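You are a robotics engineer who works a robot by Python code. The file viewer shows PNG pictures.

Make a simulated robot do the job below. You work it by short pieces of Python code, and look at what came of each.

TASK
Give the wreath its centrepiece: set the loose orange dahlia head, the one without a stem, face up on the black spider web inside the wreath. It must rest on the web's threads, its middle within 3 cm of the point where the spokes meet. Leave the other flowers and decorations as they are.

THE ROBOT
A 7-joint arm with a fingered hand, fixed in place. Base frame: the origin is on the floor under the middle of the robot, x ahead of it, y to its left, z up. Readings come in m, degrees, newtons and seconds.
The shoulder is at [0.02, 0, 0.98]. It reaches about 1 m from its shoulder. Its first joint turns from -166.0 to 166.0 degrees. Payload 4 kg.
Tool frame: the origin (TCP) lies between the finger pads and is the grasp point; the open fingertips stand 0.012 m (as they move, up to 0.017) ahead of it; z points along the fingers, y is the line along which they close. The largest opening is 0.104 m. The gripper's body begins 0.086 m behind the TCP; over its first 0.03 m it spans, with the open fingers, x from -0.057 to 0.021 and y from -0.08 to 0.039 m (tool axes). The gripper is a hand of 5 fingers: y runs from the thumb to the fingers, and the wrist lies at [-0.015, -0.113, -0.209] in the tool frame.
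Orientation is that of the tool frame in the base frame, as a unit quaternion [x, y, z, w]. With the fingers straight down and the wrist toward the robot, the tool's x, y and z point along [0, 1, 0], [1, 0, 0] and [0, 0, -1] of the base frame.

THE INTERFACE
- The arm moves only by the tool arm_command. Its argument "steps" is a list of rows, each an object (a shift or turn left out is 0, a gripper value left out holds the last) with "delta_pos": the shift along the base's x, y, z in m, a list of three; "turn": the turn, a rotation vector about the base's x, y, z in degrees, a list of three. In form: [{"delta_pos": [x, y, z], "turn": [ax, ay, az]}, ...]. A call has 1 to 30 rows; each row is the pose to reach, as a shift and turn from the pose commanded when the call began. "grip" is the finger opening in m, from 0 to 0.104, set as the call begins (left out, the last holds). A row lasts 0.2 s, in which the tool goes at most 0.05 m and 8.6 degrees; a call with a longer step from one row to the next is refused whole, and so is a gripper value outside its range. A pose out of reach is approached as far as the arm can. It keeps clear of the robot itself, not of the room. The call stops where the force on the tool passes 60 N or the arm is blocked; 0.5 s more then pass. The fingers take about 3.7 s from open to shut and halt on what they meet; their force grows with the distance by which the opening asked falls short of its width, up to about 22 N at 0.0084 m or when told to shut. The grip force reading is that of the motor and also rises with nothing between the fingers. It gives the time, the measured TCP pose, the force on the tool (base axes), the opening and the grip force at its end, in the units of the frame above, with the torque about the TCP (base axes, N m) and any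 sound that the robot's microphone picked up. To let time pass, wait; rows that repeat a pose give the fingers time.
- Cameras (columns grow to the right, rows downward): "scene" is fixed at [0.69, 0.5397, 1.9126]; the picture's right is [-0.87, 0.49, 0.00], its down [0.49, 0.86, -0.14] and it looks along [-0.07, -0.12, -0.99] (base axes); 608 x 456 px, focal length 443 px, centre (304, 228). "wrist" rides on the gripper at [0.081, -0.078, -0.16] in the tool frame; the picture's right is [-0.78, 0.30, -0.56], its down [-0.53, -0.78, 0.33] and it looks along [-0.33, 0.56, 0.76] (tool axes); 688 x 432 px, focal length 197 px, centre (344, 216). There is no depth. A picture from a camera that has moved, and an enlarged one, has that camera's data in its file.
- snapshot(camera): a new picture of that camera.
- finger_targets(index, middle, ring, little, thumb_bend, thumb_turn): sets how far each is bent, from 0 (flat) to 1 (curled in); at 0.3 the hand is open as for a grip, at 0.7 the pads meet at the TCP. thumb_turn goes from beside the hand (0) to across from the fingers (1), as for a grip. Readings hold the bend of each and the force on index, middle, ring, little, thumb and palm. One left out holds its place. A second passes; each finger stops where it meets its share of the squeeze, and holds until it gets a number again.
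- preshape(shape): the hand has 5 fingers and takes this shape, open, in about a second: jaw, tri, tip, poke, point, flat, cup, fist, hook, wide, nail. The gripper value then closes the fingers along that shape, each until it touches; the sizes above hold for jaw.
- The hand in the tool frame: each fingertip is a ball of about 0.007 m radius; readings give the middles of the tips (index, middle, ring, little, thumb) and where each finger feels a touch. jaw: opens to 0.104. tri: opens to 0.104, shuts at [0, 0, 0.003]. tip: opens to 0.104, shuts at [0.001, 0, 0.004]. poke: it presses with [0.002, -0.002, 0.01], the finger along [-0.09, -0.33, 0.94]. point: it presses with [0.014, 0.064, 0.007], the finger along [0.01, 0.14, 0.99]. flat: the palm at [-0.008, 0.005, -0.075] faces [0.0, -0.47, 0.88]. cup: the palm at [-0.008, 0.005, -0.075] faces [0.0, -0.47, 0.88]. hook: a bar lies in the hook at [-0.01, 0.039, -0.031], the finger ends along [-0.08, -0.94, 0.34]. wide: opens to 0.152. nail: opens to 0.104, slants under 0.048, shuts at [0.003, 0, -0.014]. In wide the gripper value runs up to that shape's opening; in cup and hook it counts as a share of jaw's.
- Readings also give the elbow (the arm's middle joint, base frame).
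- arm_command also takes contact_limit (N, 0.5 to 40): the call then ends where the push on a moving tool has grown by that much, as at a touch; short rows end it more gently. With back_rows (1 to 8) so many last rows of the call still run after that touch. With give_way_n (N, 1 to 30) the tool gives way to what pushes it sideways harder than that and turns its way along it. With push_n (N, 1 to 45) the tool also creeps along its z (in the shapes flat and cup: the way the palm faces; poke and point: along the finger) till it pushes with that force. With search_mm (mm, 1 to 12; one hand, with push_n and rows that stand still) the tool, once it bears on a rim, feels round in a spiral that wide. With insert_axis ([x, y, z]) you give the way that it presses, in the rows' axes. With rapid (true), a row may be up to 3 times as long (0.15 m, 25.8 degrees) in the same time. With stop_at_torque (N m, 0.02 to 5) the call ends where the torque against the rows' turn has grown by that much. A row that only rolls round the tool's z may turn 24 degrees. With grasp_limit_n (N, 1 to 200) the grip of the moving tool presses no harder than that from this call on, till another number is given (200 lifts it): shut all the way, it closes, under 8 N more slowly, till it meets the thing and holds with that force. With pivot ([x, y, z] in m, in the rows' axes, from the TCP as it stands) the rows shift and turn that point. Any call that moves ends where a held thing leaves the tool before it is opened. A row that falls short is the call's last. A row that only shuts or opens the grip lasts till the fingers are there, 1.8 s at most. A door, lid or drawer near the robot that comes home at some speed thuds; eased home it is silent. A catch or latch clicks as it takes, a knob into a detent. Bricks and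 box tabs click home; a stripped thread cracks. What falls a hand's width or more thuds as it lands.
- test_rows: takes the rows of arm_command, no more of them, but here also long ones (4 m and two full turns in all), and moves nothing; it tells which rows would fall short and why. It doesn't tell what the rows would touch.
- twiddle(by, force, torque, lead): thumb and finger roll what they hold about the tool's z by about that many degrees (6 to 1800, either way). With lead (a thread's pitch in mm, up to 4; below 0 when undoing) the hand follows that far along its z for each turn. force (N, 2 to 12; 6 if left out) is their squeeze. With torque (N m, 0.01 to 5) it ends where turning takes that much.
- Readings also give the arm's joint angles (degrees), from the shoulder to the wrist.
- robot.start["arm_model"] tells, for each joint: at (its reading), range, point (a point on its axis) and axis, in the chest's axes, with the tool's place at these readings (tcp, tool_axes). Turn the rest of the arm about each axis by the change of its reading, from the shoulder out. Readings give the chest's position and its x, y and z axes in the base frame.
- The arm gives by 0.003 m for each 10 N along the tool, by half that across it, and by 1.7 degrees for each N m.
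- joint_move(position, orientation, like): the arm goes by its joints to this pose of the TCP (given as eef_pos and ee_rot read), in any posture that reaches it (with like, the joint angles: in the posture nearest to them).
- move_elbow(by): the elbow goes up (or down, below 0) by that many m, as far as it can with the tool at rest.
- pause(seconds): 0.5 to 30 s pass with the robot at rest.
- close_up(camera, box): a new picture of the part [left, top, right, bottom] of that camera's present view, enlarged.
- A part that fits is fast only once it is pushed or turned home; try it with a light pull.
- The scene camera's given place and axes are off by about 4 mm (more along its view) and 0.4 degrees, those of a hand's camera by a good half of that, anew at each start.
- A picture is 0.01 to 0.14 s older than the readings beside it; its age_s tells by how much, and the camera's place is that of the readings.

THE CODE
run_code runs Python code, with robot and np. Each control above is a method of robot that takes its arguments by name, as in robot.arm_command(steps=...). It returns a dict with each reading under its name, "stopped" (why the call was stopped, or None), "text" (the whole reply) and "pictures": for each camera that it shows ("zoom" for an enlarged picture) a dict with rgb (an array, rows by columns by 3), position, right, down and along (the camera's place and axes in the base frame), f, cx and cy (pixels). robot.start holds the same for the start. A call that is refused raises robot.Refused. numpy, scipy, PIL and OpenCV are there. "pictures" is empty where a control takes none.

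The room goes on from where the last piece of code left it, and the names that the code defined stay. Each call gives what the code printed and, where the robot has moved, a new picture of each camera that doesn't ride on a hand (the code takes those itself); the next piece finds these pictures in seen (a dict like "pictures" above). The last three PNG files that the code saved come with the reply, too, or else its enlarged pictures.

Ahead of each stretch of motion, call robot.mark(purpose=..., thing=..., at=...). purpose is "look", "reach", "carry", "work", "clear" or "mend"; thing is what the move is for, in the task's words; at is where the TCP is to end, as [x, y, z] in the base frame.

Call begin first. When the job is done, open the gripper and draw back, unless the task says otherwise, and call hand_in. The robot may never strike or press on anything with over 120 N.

Request:
begin()

```text
The code runs in /workdir/runs/start0.
t: 0.0
eef_pos: [0.4794, 0.0531, 0.9607]
ee_rot: [0.707, 0.707, 0.0, 0.001]
force: [0.2, 0.6, -0.4]
ft_torque: [-0.01, 0.02, 0.01]
opening: 0.1037
grasp_force: 0.0
shape: jaw
bend: [0.3, 0.3, 0.3, 0.3, 0.3, 0.97]
finger forces: [0.1, 0.1, 0.1, 0.0, 0.0, 0.0]
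fingertips: [[0.0067, 0.0574, 0.002], [-0.0114, 0.0589, 0.0038], [-0.0275, 0.0588, -0.0004], [-0.0429, 0.0566, -0.019], [0.0007, -0.0586, 0.0022]]
joint angles: [-6.2, 2.9, 0.0, 117.3, -9.3, 23.2, 13.5]
elbow: [0.0413, 0.0004, 1.3588]
chest position: [-0.0009, 0.0005, 0.9812]
chest axes: [[1.0, 0.0004, 0.0], [-0.0004, 1.0, 0.0], [0.0, 0.0, 1.0]]
at 0 s; pictures: scene
```

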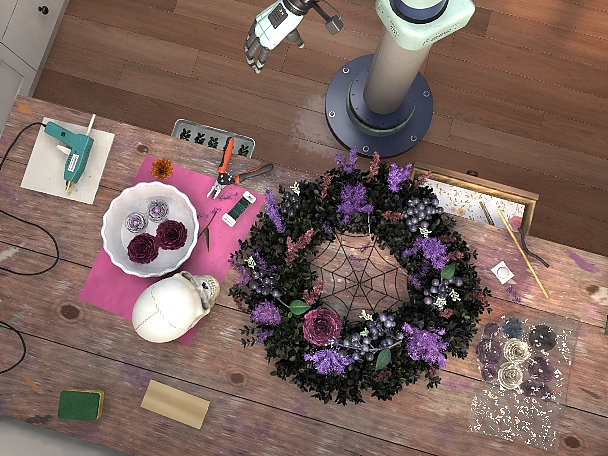

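```python
from PIL import Image
import json
print({k:(v if k not in('pictures',) else None) for k,v in robot.start.items()})
def save(p,name,scale=1):
    im=Image.fromarray(np.asarray(p['rgb']).astype('uint8'))
    if scale!=1: im=im.resize((int(im.width*scale),int(im.height*scale)),Image.LANCZOS)
    im.save(name)
def info(p): return {k:v for k,v in p.items() if k!='rgb'}
S=robot.start['pictures']['scene']; print(info(S))
z1=robot.close_up(camera='scene',box=[122,138,202,198])['pictures']['zoom']; save(z1,'a.png'); print(info(z1),z1['rgb'].shape)
z2=robot.close_up(camera='scene',box=[280,220,440,340])['pictures']['zoom']; save(z2,'b.png'); print(info(z2))
w=robot.snapshot(camera='wrist')['pictures']['wrist']; save(w,'c.png',2); print(info(w))
```

```text
{'stopped': None, 'text': 't: 0.0\neef_pos: [0.4794, 0.0531, 0.9607]\nee_rot: [0.707, 0.707, 0.0, 0.001]\nforce: [0.2, 0.6, -0.4]\nft_torque: [-0.01, 0.02, 0.01]\nopening: 0.1037\ngrasp_force: 0.0\nshape: jaw\nbend: [0.3, 0.3, 0.3, 0.3, 0.3, 0.97]\nfinger forces: [0.1, 0.1, 0.1, 0.0, 0.0, 0.0]\nfingertips: [[0.0067, 0.0574, 0.002], [-0.0114, 0.0589, 0.0038], [-0.0275, 0.0588, -0.0004], [-0.0429, 0.0566, -0.019], [0.0007, -0.0586, 0.0022]]\njoint angles: [-6.2, 2.9, 0.0, 117.3, -9.3, 23.2, 13.5]\nelbow: [0.0413, 0.0004, 1.3588]\nchest position: [-0.0009, 0.0005, 0.9812]\nchest axes: [[1.0, 0.0004, 0.0], [-0.0004, 1.0, 0.0], [0.0, 0.0, 1.0]]', 't': 0.0, 'eef_pos': [0.4794, 0.0531, 0.9607], 'ee_rot': [0.707, 0.707, 0.0, 0.001], 'force': [0.2, 0.6, -0.4], 'ft_torque': [-0.01, 0.02, 0.01], 'opening': 0.1037, 'grasp_force': 0.0, 'shape': 'jaw', 'bend': [0.3, 0.3, 0.3, 0.3, 0.3, 0.97], 'finger forces': [0.1, 0.1, 0.1, 0.0, 0.0, 0.0], 'fingertips': [[0.0067, 0.0574, 0.002], [-0.0114, 0.0589, 0.0038], [-0.0275, 0.0588, -0.0004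], [-0.0429, 0.0566, -0.019], [0.0007, -0.0586, 0.0022]], 'joint angles': [-6.2, 2.9, 0.0, 117.3, -9.3, 23.2, 13.5], 'elbow': [0.0413, 0.0004, 1.3588], 'chest position': [-0.0009, 0.0005, 0.9812], 'chest axes': [[1.0, 0.0004, 0.0], [-0.0004, 1.0, 0.0], [0.0, 0.0, 1.0]], 'pictures': None, 'arm_model': {'at': [-6.15, 2.87, -0.02, 117.32, -9.34, 23.23, 13.47], 'range': [[-164.0, 164.0], [-84.0, 118.0], [-147.0, 147.0], [2.0, 152.0], [-164.0, 164.0], [-115.0, 115.0], [-172.0, 172.0]], 'point': [[0.02, 0.0, -0.19], [0.02, 0.0, 0.0], [0.0257, 0.0006, 0.1139], [0.0389, 0.002, 0.3795], [0.1434, 0.0133, 0.3184], [0.3655, 0.0371, 0.1884], [0.4076, 0.0372, 0.1325]], 'axis': [[0.0, 0.0, -1.0], [-0.1071, 0.9942, 0.0], [0.0498, 0.0054, 0.9987], [-0.1068, 0.9943, 0.0], [0.8594, 0.0923, -0.5029], [-0.1866, 0.9724, -0.1402], [0.6019, 0.0003, -0.7986]], 'slides': [False, False, False, False, False, False, False], 'tcp': [0.479, 0.0522, -0.0208], 'tool_axes': [[-0.0005, 1.0, 0.0], [1.0, 0.0005, 0.0001], [0.0001, 0.0, -1.0]]}}
{'position': array([0.69  , 0.5397, 1.9126]), 'right': array([-0.8716,  0.4902,  0.    ]), 'down': array([ 0.4854,  0.8631, -0.1391]), 'along': array([-0.0682, -0.1212, -0.9903]), 'f': 443.2, 'cx': 304.0, 'cy': 228.0, 'age_s': 0.092}
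{'position': array([0.69  , 0.5397, 1.9126]), 'right': array([-0.8716,  0.4902,  0.    ]), 'down': array([ 0.4854,  0.8631, -0.1391]), 'along': array([-0.0682, -0.1212, -0.9903]), 'f': 3368.0, 'cx': 1383.2, 'cy': 684.0, 'age_s': 0.092} (456, 608, 3)
{'position': array([0.69  , 0.5397, 1.9126]), 'right': array([-0.8716,  0.4902,  0.    ]), 'down': array([ 0.4854,  0.8631, -0.1391]), 'along': array([-0.0682, -0.1212, -0.9903]), 'f': 1684.0, 'cx': 91.2, 'cy': 30.4, 'age_s': 0.092}
{'position': array([0.4005, 0.1312, 1.1187]), 'right': array([ 0.296 , -0.7761,  0.5567]), 'down': array([-0.7764, -0.535 , -0.333 ]), 'along': array([ 0.5564, -0.3336, -0.7611]), 'f': 196.8, 'cx': 344.0, 'cy': 216.0, 'age_s': 0.092}
at 0 s; pictures: a.png, b.png, c.png
```

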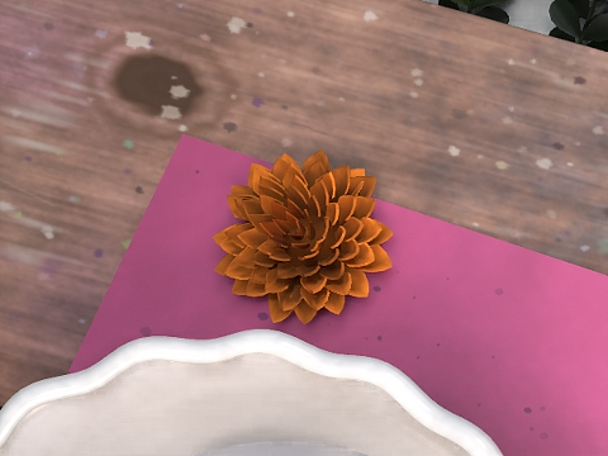

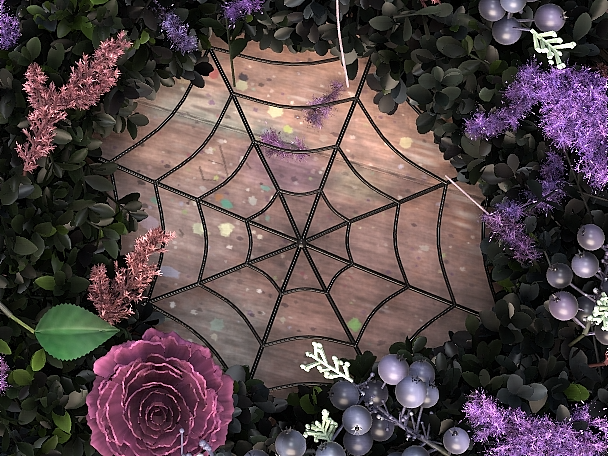

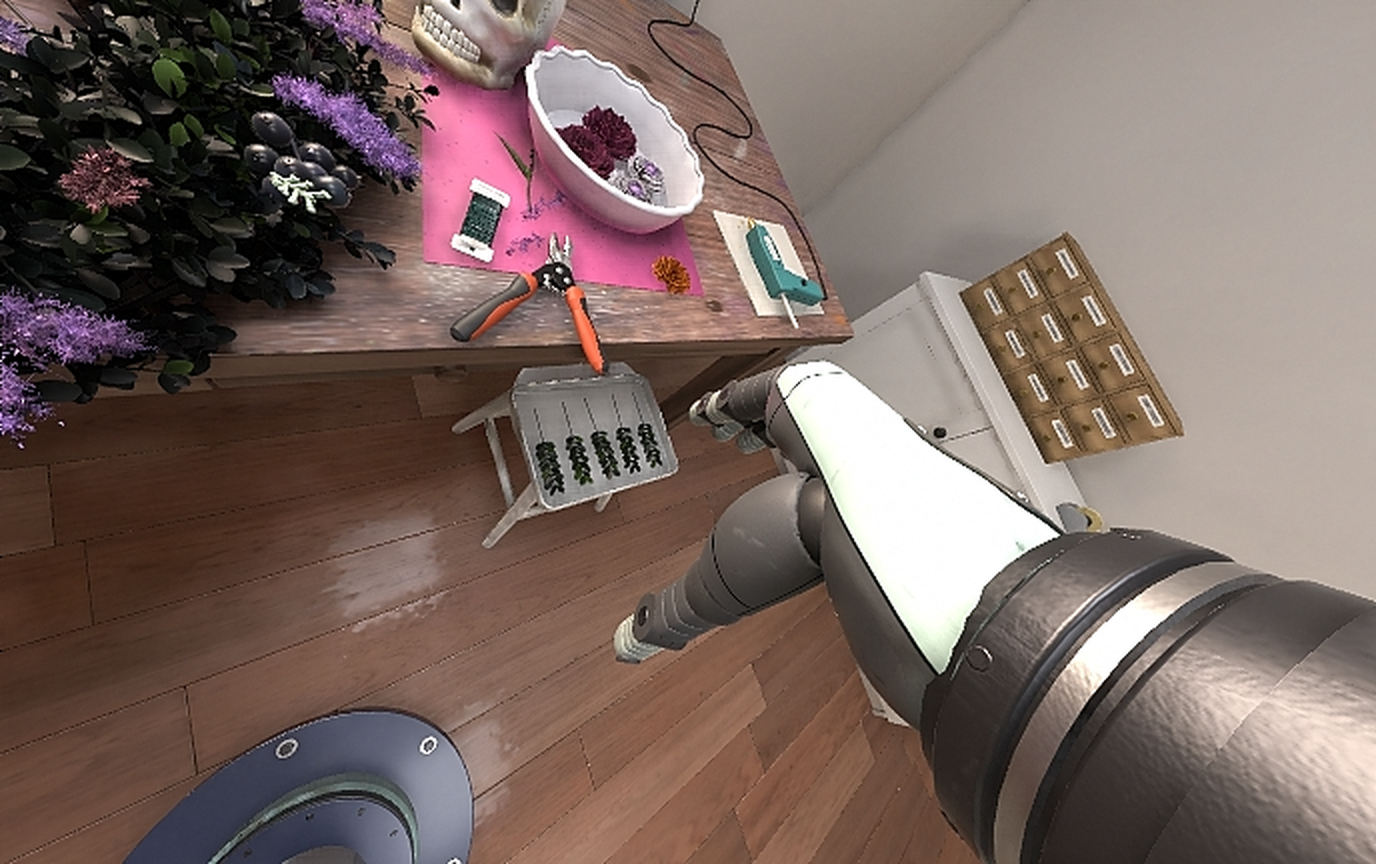

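```python
W0=w
w1=robot.close_up(camera='wrist',box=[296,110,376,160])['pictures']['zoom']; save(w1,'a.png'); print(info(w1),w1['rgb'].shape)
w2=robot.close_up(camera='wrist',box=[200,10,440,190])['pictures']['zoom']; save(w2,'b.png',2); print(info(w2),w2['rgb'].shape)
z3=robot.close_up(camera='scene',box=[70,110,290,300])['pictures']['zoom']; save(z3,'c.png',2); print(info(z3),z3['rgb'].shape)
```

```text
{'position': array([0.4005, 0.1312, 1.1187]), 'right': array([ 0.296 , -0.7761,  0.5567]), 'down': array([-0.7764, -0.535 , -0.333 ]), 'along': array([ 0.5564, -0.3336, -0.7611]), 'f': 1692.9, 'cx': 412.8, 'cy': 912.6, 'age_s': 0.092} (432, 688, 3)
{'position': array([0.4005, 0.1312, 1.1187]), 'right': array([ 0.296 , -0.7761,  0.5567]), 'down': array([-0.7764, -0.535 , -0.333 ]), 'along': array([ 0.5564, -0.3336, -0.7611]), 'f': 472.4, 'cx': 401.6, 'cy': 494.4, 'age_s': 0.092} (432, 688, 3)
{'position': array([0.69  , 0.5397, 1.9126]), 'right': array([-0.8716,  0.4902,  0.    ]), 'down': array([ 0.4854,  0.8631, -0.1391]), 'along': array([-0.0682, -0.1212, -0.9903]), 'f': 1063.6, 'cx': 601.6, 'cy': 283.2, 'age_s': 0.092} (456, 608, 3)
at 0 s; pictures: a.png, b.png, c.png
```

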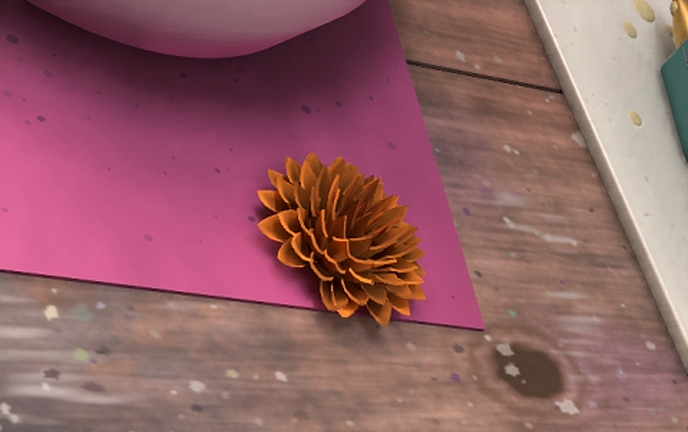

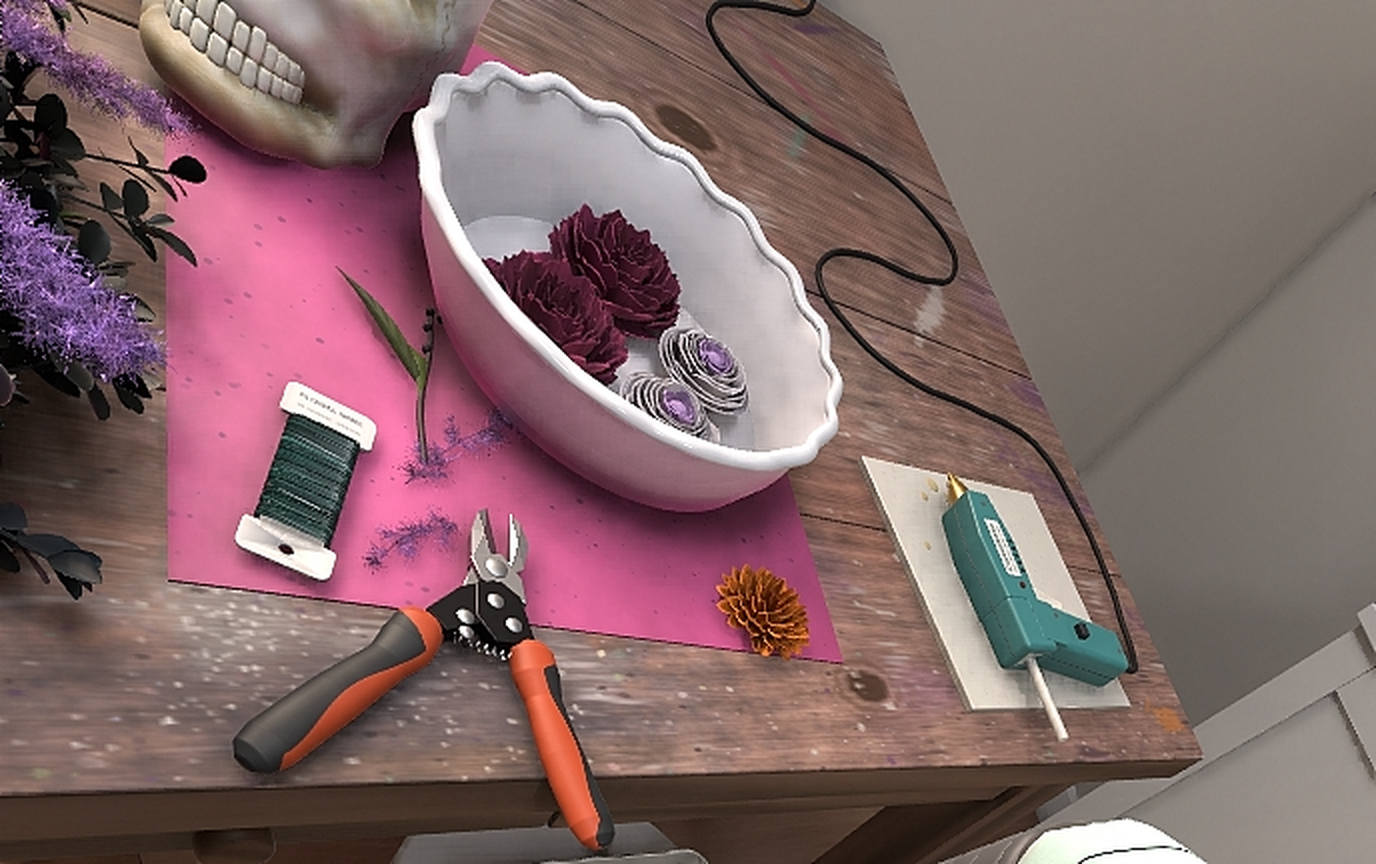

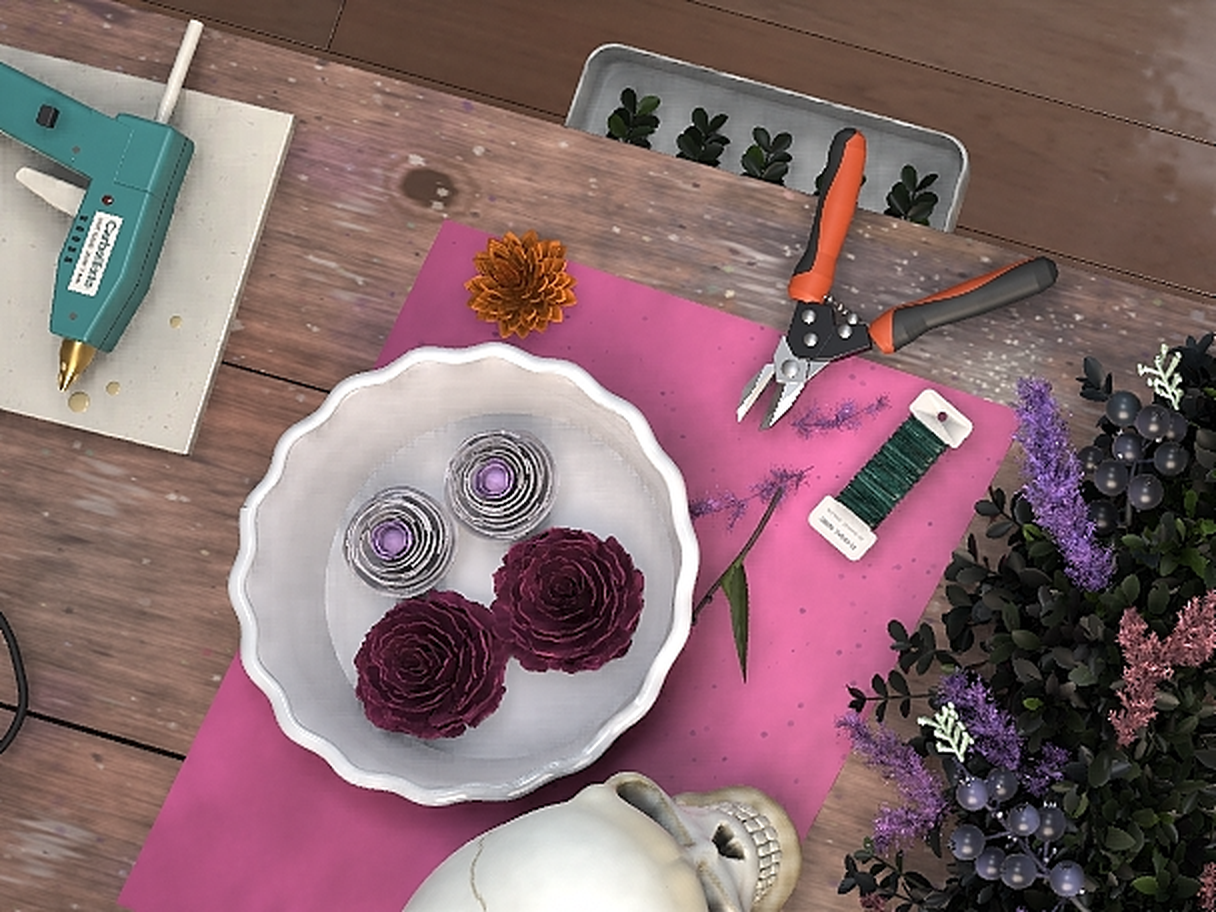

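```python
def ray(p,u,v):
    d=np.array(p['along'])+np.array(p['right'])*(u-p['cx'])/p['f']+np.array(p['down'])*(v-p['cy'])/p['f']
    return np.array(p['position'],float),d/np.linalg.norm(d)
def tri(*obs):
    A=np.zeros((3,3));b=np.zeros(3);rs=[ray(*o) for o in obs]
    for o,d in rs:
        M=np.eye(3)-np.outer(d,d);A+=M;b+=M@o
    x=np.linalg.solve(A,b)
    return x.round(4),[round(float(np.linalg.norm(np.cross(x-o,d))),4) for o,d in rs]
def onz(p,u,v,z):
    o,d=ray(p,u,v);return o+d*(z-o[2])/d[2]
def proj(p,x):
    r=np.array(x)-p['position'];a=r@p['along']
    return np.stack([p['cx']+p['f']*(r@p['right'])/a,p['cy']+p['f']*(r@p['down'])/a],-1)
print('sheet corner',tri((z1,183,135),(w1,484,329)))
print('spot',tri((z1,179,92),(w1,512,369)))
print('spot',tri((z1,138,40),(w1,568,407)))
print('spot',tri((z1,171,112),(w1,505,349)))
print('flower ctr',tri((z1,300,234),(w1,351,222)))
print('sheet corner2',tri((z3,1016/2,408/2),(w2,168/2,579/2)))
print('tile corner',tri((z3,293/2,115/2),(w2,972/2,708/2)))
print('tile corner',tri((z3,187/2,453/2),(w2,863/2,457/2)))
print('wire hole',tri((z3,942/2,417/2),(w2,286/2,549/2)))
print('plier pivot',tri((z3,790/2,369/2),(w2,497/2,566/2)))
print('purple',tri((z3,493/2,479/2),(w2,680/2,405/2)))
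```

```text
sheet corner (array([0.8838, 0.0234, 0.7605]), [0.0032, 0.0032])
spot (array([0.8782, 0.0081, 0.7595]), [0.0032, 0.0032])
spot (array([ 0.8825, -0.0163,  0.7593]), [0.0031, 0.0031])
spot (array([0.8839, 0.0134, 0.7597]), [0.0032, 0.0032])
flower ctr (array([0.8615, 0.0818, 0.7754]), [0.0033, 0.0033])
sheet corner2 (array([0.6534, 0.2769, 0.7648]), [0.0065, 0.0065])
tile corner (array([ 0.9306, -0.0698,  0.7654]), [0.0038, 0.0038])
tile corner (array([1.0649, 0.075 , 0.7668]), [0.003, 0.003])
wire hole (array([0.6937, 0.2599, 0.7683]), [0.0032, 0.0032])
plier pivot (array([0.7539, 0.1972, 0.7742]), [0.003, 0.003])
purple (array([0.9192, 0.1792, 0.7941]), [0.0034, 0.0034])
at 0 s; pictures: none, as the robot has not moved
```

```python
import cv2
from scipy.spatial.transform import Rotation as R
def ortho(p,c,z,half=0.05,n=500):
    xs=np.linspace(-half,half,n)
    X,Y=np.meshgrid(c[0]+xs,c[1]-xs)
    P=np.stack([X,Y,np.full_like(X,z)],-1)
    uv=proj(p,P).astype('float32')
    return cv2.remap(np.asarray(p['rgb']).astype('uint8'),uv[...,0],uv[...,1],cv2.INTER_CUBIC)
c=(0.8615,0.08)
Image.fromarray(np.hstack([ortho(z1,c,0.76,0.07,600),ortho(w1,c,0.76,0.07,600)])).save('a.png')
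for z in (0.765,0.77,0.78):
    tips=[(213,238),(215,272),(233,291),(273,322),(305,325),(341,316),(369,296),(393,267),(395,235),(377,178),(324,149),(285,152),(250,163),(227,197)]
    P=np.array([onz(z1,u,v,z) for u,v in tips])
    A=np.c_[2*P[:,:2],np.ones(len(P))];s=np.linalg.lstsq(A,(P[:,:2]**2).sum(1),rcond=None)[0]
    print(z,s[:2],np.sqrt(s[2]+s[0]**2+s[1]**2))
rim_s=[(500,341),(420,346),(610,392),(685,480),(700,560),(660,690),(520,797),(360,782),(245,660),(229,585),(290,428)]
rim_w=[(414,120),(430,215),(480,295),(560,375),(650,432),(750,468),(815,455),(842,385),(820,305),(700,165),(560,75),(490,62)]
for z in (0.82,0.83,0.84,0.85,0.86):
    for p,r in((z3,rim_s),(w2,rim_w)):
        P=np.array([onz(p,u/2,v/2,z) for u,v in r])
        A=np.c_[2*P[:,:2],np.ones(len(P))];s=np.linalg.lstsq(A,(P[:,:2]**2).sum(1),rcond=None)[0]
        print('bowl',z,s[:2].round(3),np.sqrt(s[2]+s[0]**2+s[1]**2).round(3))
for z in (0.76,0.78,0.8,0.82): print('hub',onz(z2,302,243,z),proj(W0,onz(z2,302,243,z)))
p0=np.array(robot.start['eef_pos'])
print(robot.test_rows(steps=[{'delta_pos':list(np.array([0.86,0.082,0.86])-p0)},{'delta_pos':list(np.array([0.86,0.082,0.778])-p0)},{'delta_pos':list(np.array([0.84,0.082,0.93])-p0)},{'delta_pos':list(np.array([0.55,0.59,0.95])-p0),'turn':[0,0,45]},{'delta_pos':list(np.array([0.55,0.59,0.80])-p0),'turn':[0,0,45]}])['text'])
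z4=robot.close_up(camera='scene',box=[210,140,510,415])['pictures']['zoom']; save(z4,'b.png',2)
```

```text
0.765 [0.86283782 0.07565238] 0.032182396479530695
0.77 [0.86208478 0.0776742 ] 0.03204218039170691
0.78 [0.8605787  0.08171784] 0.03176174821603541
bowl 0.82 [0.949 0.22 ] 0.121
bowl 0.82 [0.954 0.229] 0.125
bowl 0.83 [0.947 0.223] 0.12
bowl 0.83 [0.936 0.226] 0.12
bowl 0.84 [0.944 0.225] 0.119
bowl 0.84 [0.917 0.223] 0.116
bowl 0.85 [0.942 0.228] 0.118
bowl 0.85 [0.899 0.22 ] 0.112
bowl 0.86 [0.94  0.231] 0.117
bowl 0.86 [0.88  0.216] 0.108
hub [0.55731268 0.59588115 0.76      ] [-148.77861229  -24.58931896]
hub [0.55961508 0.59490629 0.78      ] [-170.88104746  -49.82440717]
hub [0.56191748 0.59393143 0.8       ] [-196.3646873   -78.91992963]
hub [0.56421988 0.59295657 0.82      ] [-226.06967278 -112.83510336]
every row is in reach
fingertips at the last pose, as now bent (base frame): [[0.586, 0.634, 0.795], [0.599, 0.623, 0.794], [0.611, 0.611, 0.798], [0.62, 0.599, 0.817], [0.508, 0.547, 0.796]]
at 0 s; pictures: scene, a.png, b.png
```

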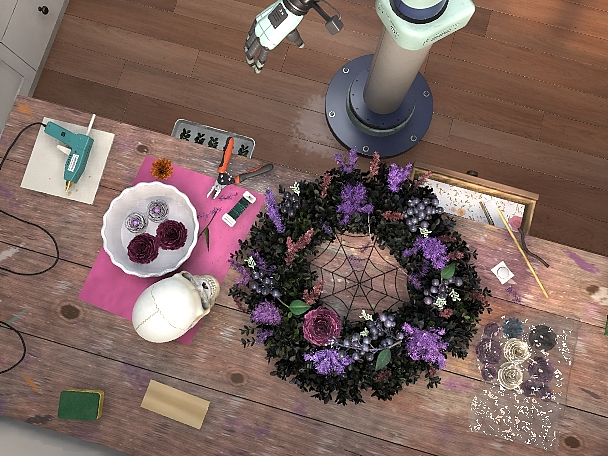

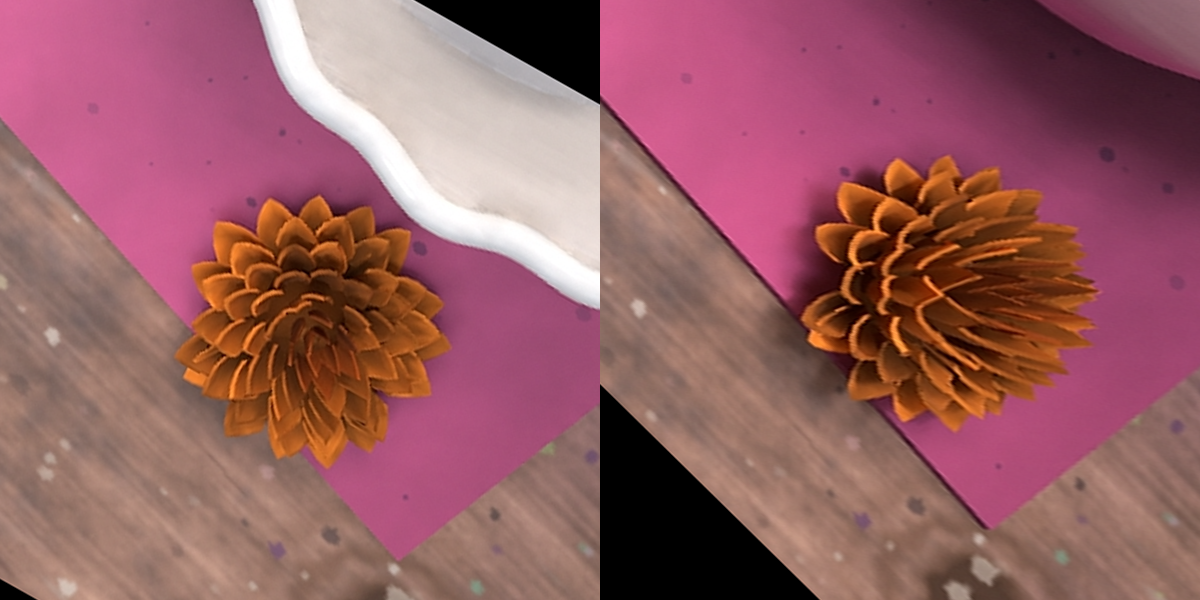

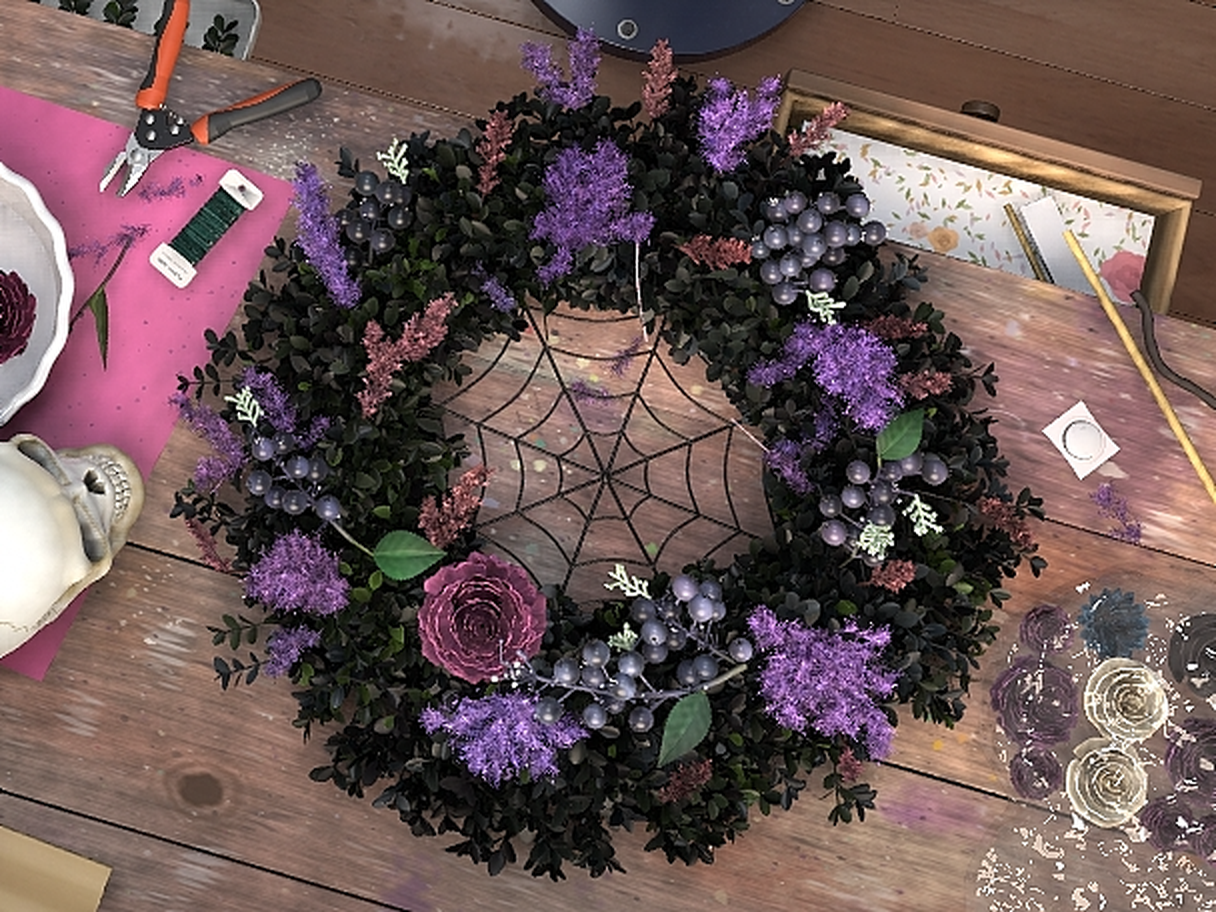

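```python
Rdown=R.from_matrix(np.array([[0,1,0],[1,0,0],[0,0,-1]],float).T)
cmd={'p':np.array(robot.start['eef_pos'],float),'yaw':0.0}
def rows_for(pts,yaw,step=0.04,n=None):
    # bezier through control points, eased
    P=[cmd['p']]+[np.array(p,float) for p in pts]
    from math import comb
    t=np.linspace(0,1,400);k=len(P)-1
    C=sum(comb(k,i)*((1-t)**(k-i)*t**i)[:,None]*P[i] for i in range(k+1))
    s=np.r_[0,np.cumsum(np.linalg.norm(np.diff(C,axis=0),axis=1))];L=s[-1]
    dy=yaw-cmd['yaw']
    if n is None: n=int(max(2,np.ceil(1.3*L/step),np.ceil(1.3*abs(dy)/7)))
    u=(np.arange(n)+0.5)/n
    v=np.clip(np.minimum(u,1-u)/0.22,0,1);f=np.cumsum(v)/v.sum()
    return [{'delta_pos':[float(np.interp(a*L,s,C[:,j])-cmd['p'][j]) for j in range(3)],'turn':[0,0,float(a*dy)]} for a in f]
def go(pts,yaw=None,step=0.04,n=None,**kw):
    if yaw is None: yaw=cmd['yaw']
    r=robot.arm_command(steps=rows_for(pts,yaw,step,n),**kw)
    cmd['p']=np.array(pts[-1],float) if not r['stopped'] else np.array(r['eef_pos']);cmd['yaw']=yaw
    print(r['text']);return r
t=robot.test_rows(steps=[{'delta_pos':list(np.array([0.86,0.083,0.845])-p0),'turn':[0,0,-22]},{'delta_pos':list(np.array([0.863,0.085,0.776])-p0),'turn':[0,0,-22]},{'delta_pos':list(np.array([0.855,0.085,0.87])-p0),'turn':[0,0,-22]}])['text']
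print(t)
if t.startswith('every row'):
    robot.mark(purpose='reach',thing='loose orange dahlia head',at=[0.86,0.083,0.845])
    r=robot.preshape(shape='tri');print(r['text'])
    r=go([(0.78,0.075,0.95),(0.86,0.083,0.845)],yaw=-22,grip=0.09)
    W1=robot.snapshot(camera='wrist')['pictures']['wrist'];save(W1,'a.png',2)
    u,v=proj(W1,[0.861,0.082,0.772]);print(u,v)
    w3=robot.close_up(camera='wrist',box=[int(u-64),int(v-40),int(u+64),int(v+40)])['pictures']['zoom'];save(w3,'b.png',2)
```

```text
every row is in reach
fingertips at the last pose, as now bent (base frame): [[0.911, 0.068, 0.865], [0.905, 0.052, 0.864], [0.899, 0.036, 0.868], [0.891, 0.023, 0.887], [0.8, 0.106, 0.866]]
t: 0.9
eef_pos: [0.4794, 0.0529, 0.9607]
ee_rot: [0.707, 0.707, 0.0, 0.001]
force: [-0.4, 0.0, -0.6]
ft_torque: [0.0, -0.01, -0.02]
opening: 0.1022
grasp_force: 0.1
shape: tri
bend: [0.31, 0.3, 0.92, 0.92, 0.3, 0.97]
finger forces: [0.0, 0.1, 0.0, 0.0, 0.0, 0.0]
fingertips: [[0.0082, 0.0578, 0.003], [-0.0085, 0.0585, 0.0029], [-0.0251, -0.0084, -0.0505], [-0.0359, -0.0094, -0.0545], [0.0007, -0.0586, 0.0022]]
joint angles: [-6.2, 2.9, 0.0, 117.3, -9.4, 23.2, 13.5]
elbow: [0.0413, 0.0004, 1.3588]
chest position: [-0.0009, 0.0005, 0.9812]
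chest axes: [[1.0, 0.0, 0.0], [0.0, 1.0, 0.0], [0.0, 0.0, 1.0]]
t: 4.2
eef_pos: [0.8592, 0.0816, 0.8438]
ee_rot: [0.828, 0.56, 0.0, 0.001]
force: [0.0, -0.6, -0.3]
ft_torque: [-0.01, 0.02, 0.02]
opening: 0.0889
grasp_force: 0.0
shape: tri
bend: [0.35, 0.35, 0.95, 0.96, 0.36, 0.98]
finger forces: [0.0, 0.0, 0.0, 0.0, 0.0, 0.1]
fingertips: [[0.0095, 0.0518, 0.0036], [-0.0084, 0.0518, 0.0043], [-0.0251, -0.007, -0.0546], [-0.0376, -0.0087, -0.0617], [-0.0003, -0.0532, 0.0024]]
joint angles: [-10.5, 71.6, -8.6, 25.7, -13.5, 51.5, 37.5]
elbow: [0.3736, 0.0665, 1.0988]
joints allow a turn about the tool's z of: [10.0, -50.0]
chest position: [-0.0009, 0.0005, 0.9812]
chest axes: [[1.0, 0.0, 0.0], [0.0, 1.0, 0.0], [0.0, 0.0, 1.0]]
308.2800824337395 262.49026669453343
at 4 s; pictures: scene, a.png, b.png
```

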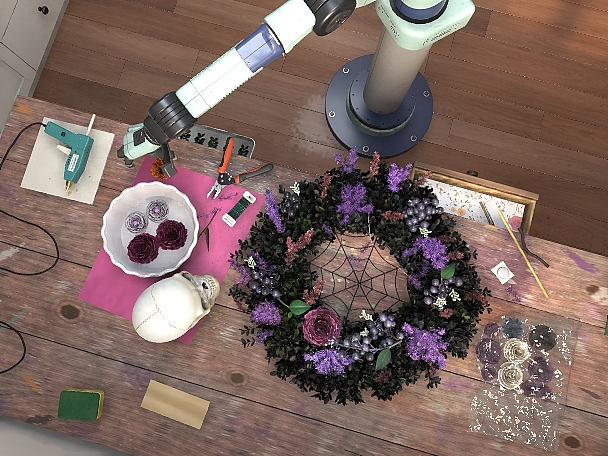

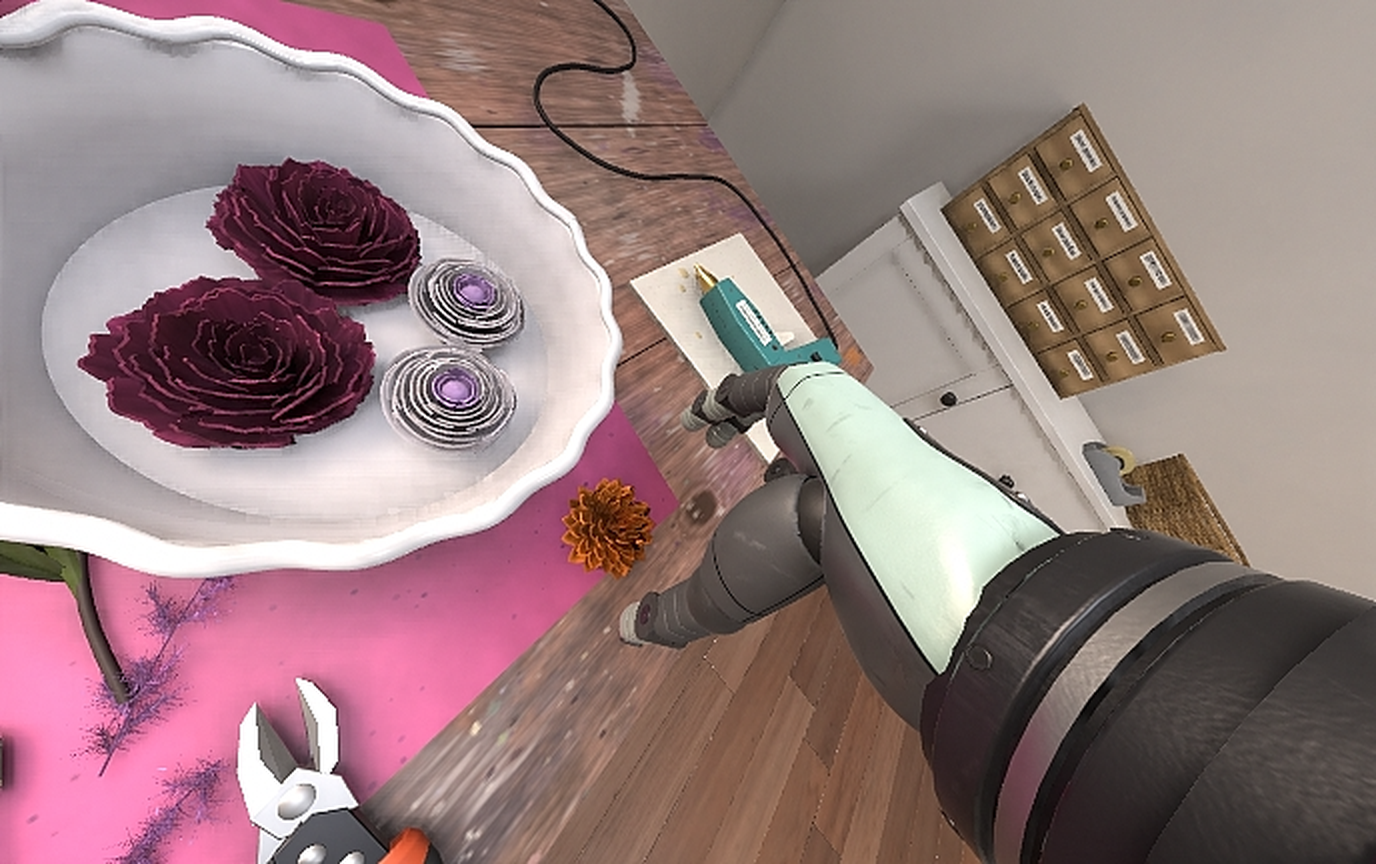

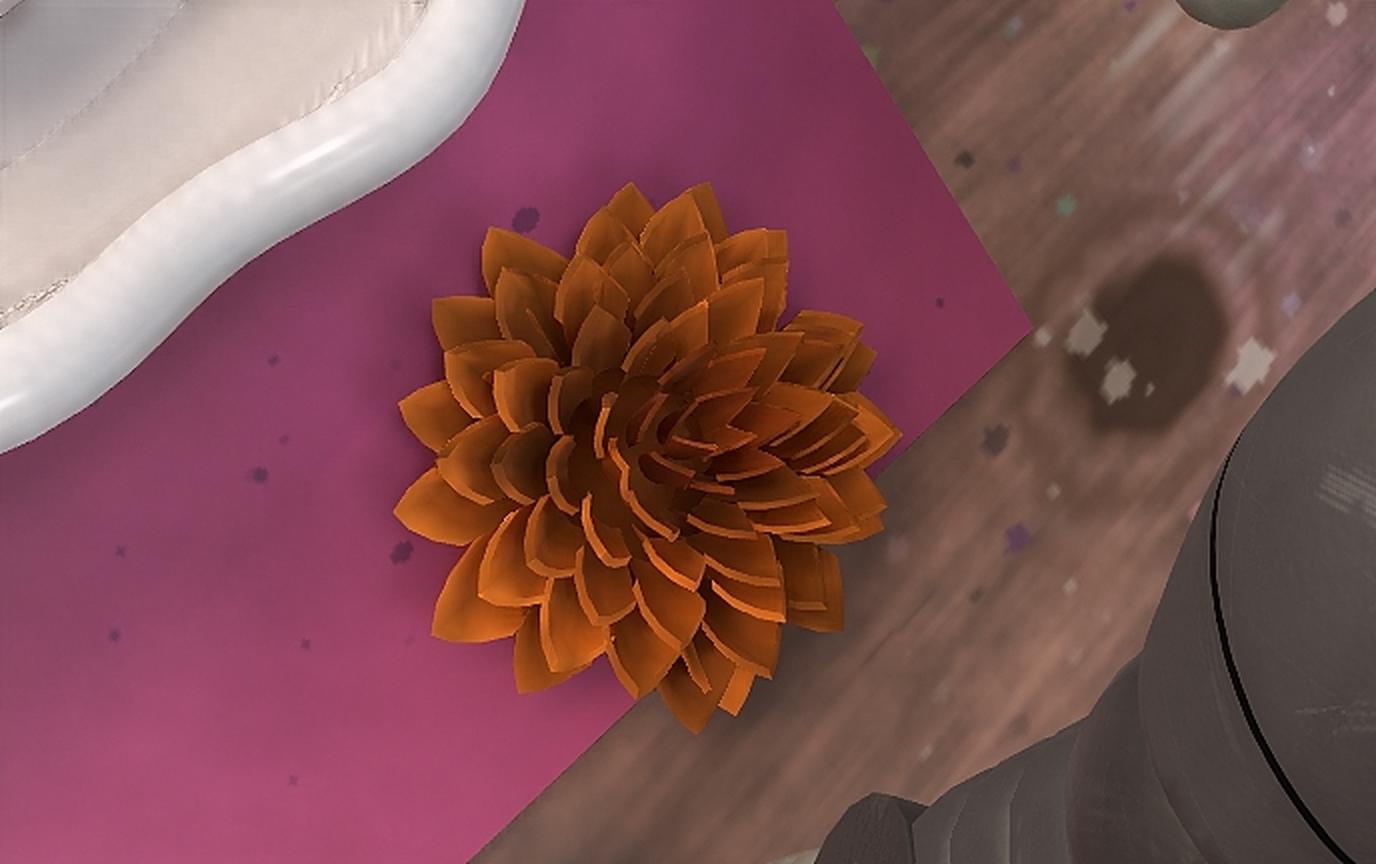

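```python
print('corner',tri((w1,484,329),(w3,1032/2,327/2)),tri((z1,183,135),(w3,1032/2,327/2)))
print('spot',tri((w1,512,369),(w3,1117/2,380/2)),tri((z1,179,92),(w3,1117/2,380/2)))
print('spot',tri((w1,568,407),(w3,1250/2,364/2)))
print('spot',tri((w1,307,109),(w3,526/2,219/2)))
tips=[(487,227),(432,298),(398,403),(394,513),(431,635),(519,692),(697,734),(843,630),(884,530),(876,352),(786,230),(709,182),(631,182)]
for z in (0.765,0.77,0.775):
    P=np.array([onz(w3,u/2,v/2,z) for u,v in tips])
    A=np.c_[2*P[:,:2],np.ones(len(P))];s=np.linalg.lstsq(A,(P[:,:2]**2).sum(1),rcond=None)[0]
    print(z,s[:2],np.sqrt(s[2]+s[0]**2+s[1]**2))
Image.fromarray(np.hstack([ortho(p,(0.862,0.082),0.76,0.06,500) for p in (z1,w1,w3)])).save('a.png')
# check hand camera with fingertips
Rt=R.from_quat(r['ee_rot']);pt=np.array(r['eef_pos'])
w4=robot.close_up(camera='wrist',box=[220,180,460,330])['pictures']['zoom']
im=cv2.resize(np.asarray(w4['rgb']).astype('uint8'),None,fx=2,fy=2,interpolation=cv2.INTER_CUBIC)
for f in r['fingertips']:
    X=pt+Rt.apply(f);u,v=proj(w4,X);cv2.circle(im,(int(2*u),int(2*v)),int(2*w4['f']*0.007/((X-w4['position'])@w4['along'])),(0,255,0),1)
Image.fromarray(im).save('b.png')
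```

```text
corner (array([0.8826, 0.0265, 0.7597]), [0.0, 0.0]) (array([0.8906, 0.0053, 0.7274]), [0.0006, 0.0006])
spot (array([0.8769, 0.0114, 0.7587]), [0.0002, 0.0002]) (array([ 0.8839, -0.0095,  0.7289]), [0.0001, 0.0001])
spot (array([ 0.8818, -0.0133,  0.7582]), [0.0002, 0.0002])
spot (array([0.8796, 0.1116, 0.7835]), [0.0035, 0.0035])
0.765 [0.8611704  0.08297121] 0.0323944009653108
0.77 [0.86025927 0.08510481] 0.03171697727300846
0.775 [0.85934814 0.08723841] 0.031039553580726117
at 4 s; pictures: a.png, b.png
```

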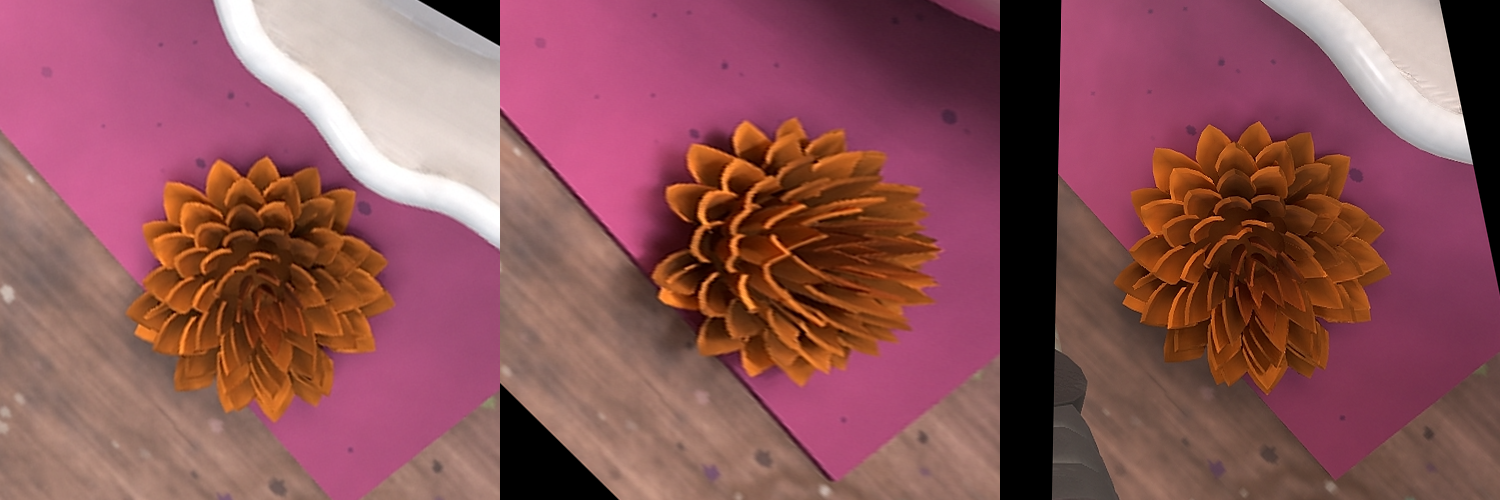

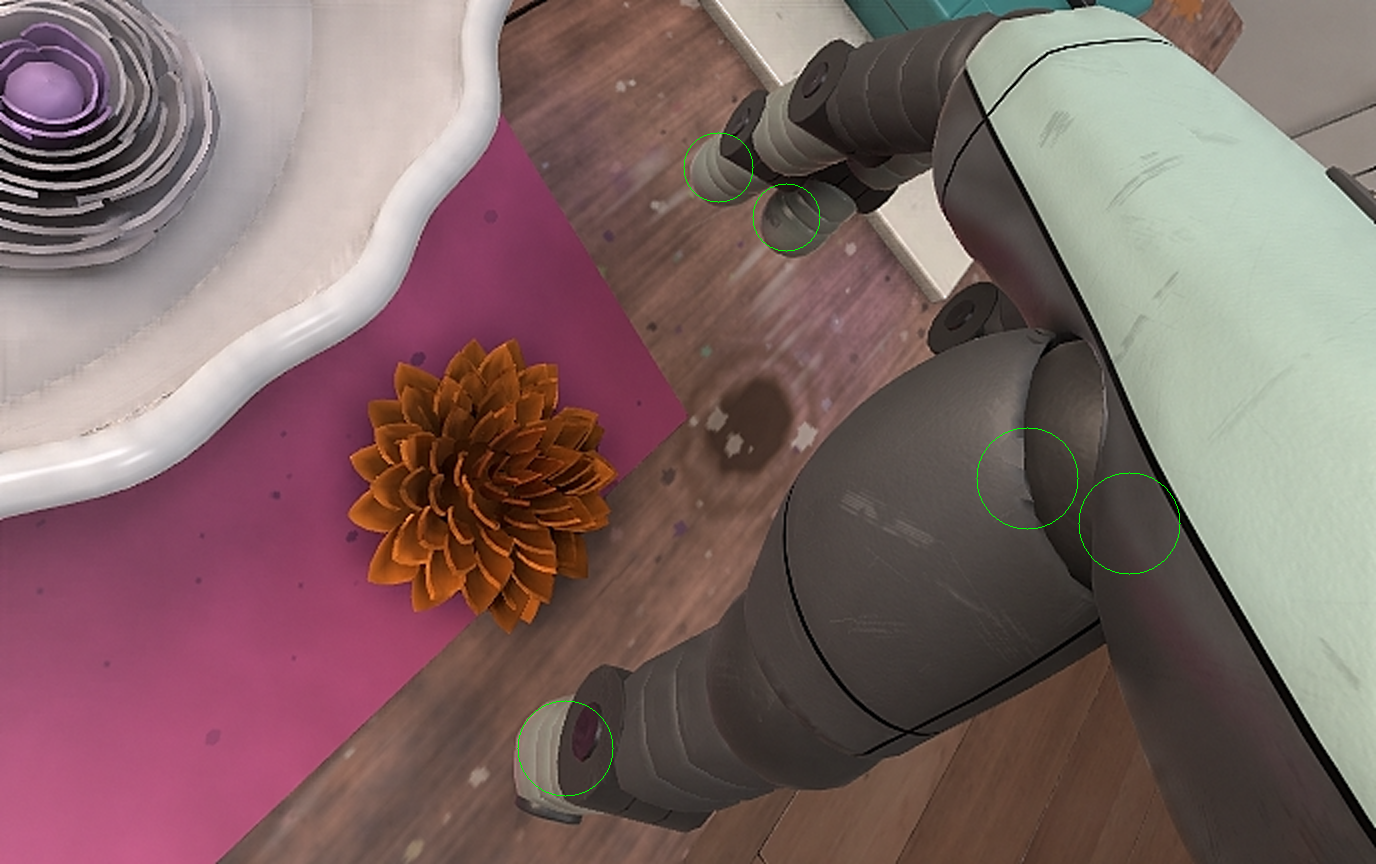

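```python
robot.mark(purpose='reach',thing='loose orange dahlia head',at=[0.861,0.085,0.779])
r=go([(0.8612,0.085,0.779)],n=5,grip=0.084)
W2=robot.close_up(camera='wrist',box=[220,180,460,330])['pictures']['zoom'];save(W2,'a.png',2)
if not r['stopped'] and np.linalg.norm(r['force'])<3:
    r=robot.arm_command(steps=[{}],grip=0.0,grasp_limit_n=5);print(r['text'])
    W3=robot.close_up(camera='wrist',box=[220,180,460,330])['pictures']['zoom'];save(W3,'b.png',2)
```

```text
t: 5.7
eef_pos: [0.8612, 0.0845, 0.7769]
ee_rot: [0.828, 0.56, 0.0, 0.001]
force: [0.1, -0.3, 0.1]
ft_torque: [0.01, -0.01, -0.01]
opening: 0.0857
grasp_force: 0.1
shape: tri
bend: [0.37, 0.38, 0.95, 0.96, 0.37, 0.98]
finger forces: [0.1, 0.1, 0.0, 0.0, 0.0, 0.0]
fingertips: [[0.0086, 0.0486, 0.0036], [-0.0089, 0.0487, 0.0039], [-0.0251, -0.007, -0.0546], [-0.0355, -0.0081, -0.0618], [0.0001, -0.0498, 0.0031]]
joint angles: [-11.0, 76.2, -9.6, 27.1, -14.0, 46.0, 40.2]
elbow: [0.3786, 0.0687, 1.0698]
joints allow a turn about the tool's z of: [20.0, -60.0]
chest position: [-0.0009, 0.0005, 0.9812]
chest axes: [[1.0, 0.0, 0.0], [0.0, 1.0, 0.0], [0.0, 0.0, 1.0]]
t: 8.1
eef_pos: [0.8611, 0.0858, 0.777]
ee_rot: [0.828, 0.56, 0.0, 0.001]
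force: [0.0, 0.3, 3.3]
mean force: [-0.05, 0.05, 0.52]
ft_torque: [0.01, 0.06, -0.02]
opening: 0.0471
grasp_force: 5.4
shape: tri
bend: [0.53, 0.54, 0.99, 1.0, 0.5, 1.0]
finger forces: [2.6, 3.3, 0.1, 0.0, 4.7, 0.0]
fingertips: [[0.0081, 0.0292, 0.0043], [-0.0087, 0.0275, 0.0045], [-0.0251, -0.0073, -0.0613], [-0.0359, -0.0079, -0.0658], [0.0004, -0.0334, 0.0024]]
touch: [[0.0071, 0.0249, 0.0069], [-0.0068, 0.0239, 0.0078], -, -, [0.001, -0.0293, 0.0057]]
joint angles: [-11.0, 76.2, -9.6, 27.0, -14.0, 46.0, 40.2]
elbow: [0.3845, 0.0698, 1.0698]
joints allow a turn about the tool's z of: [20.0, -60.0]
chest position: [-0.001, 0.0005, 0.9812]
chest axes: [[1.0, 0.0, 0.0001], [0.0, 1.0, 0.0], [-0.0001, 0.0, 1.0]]
at 8 s; pictures: scene, a.png, b.png
```

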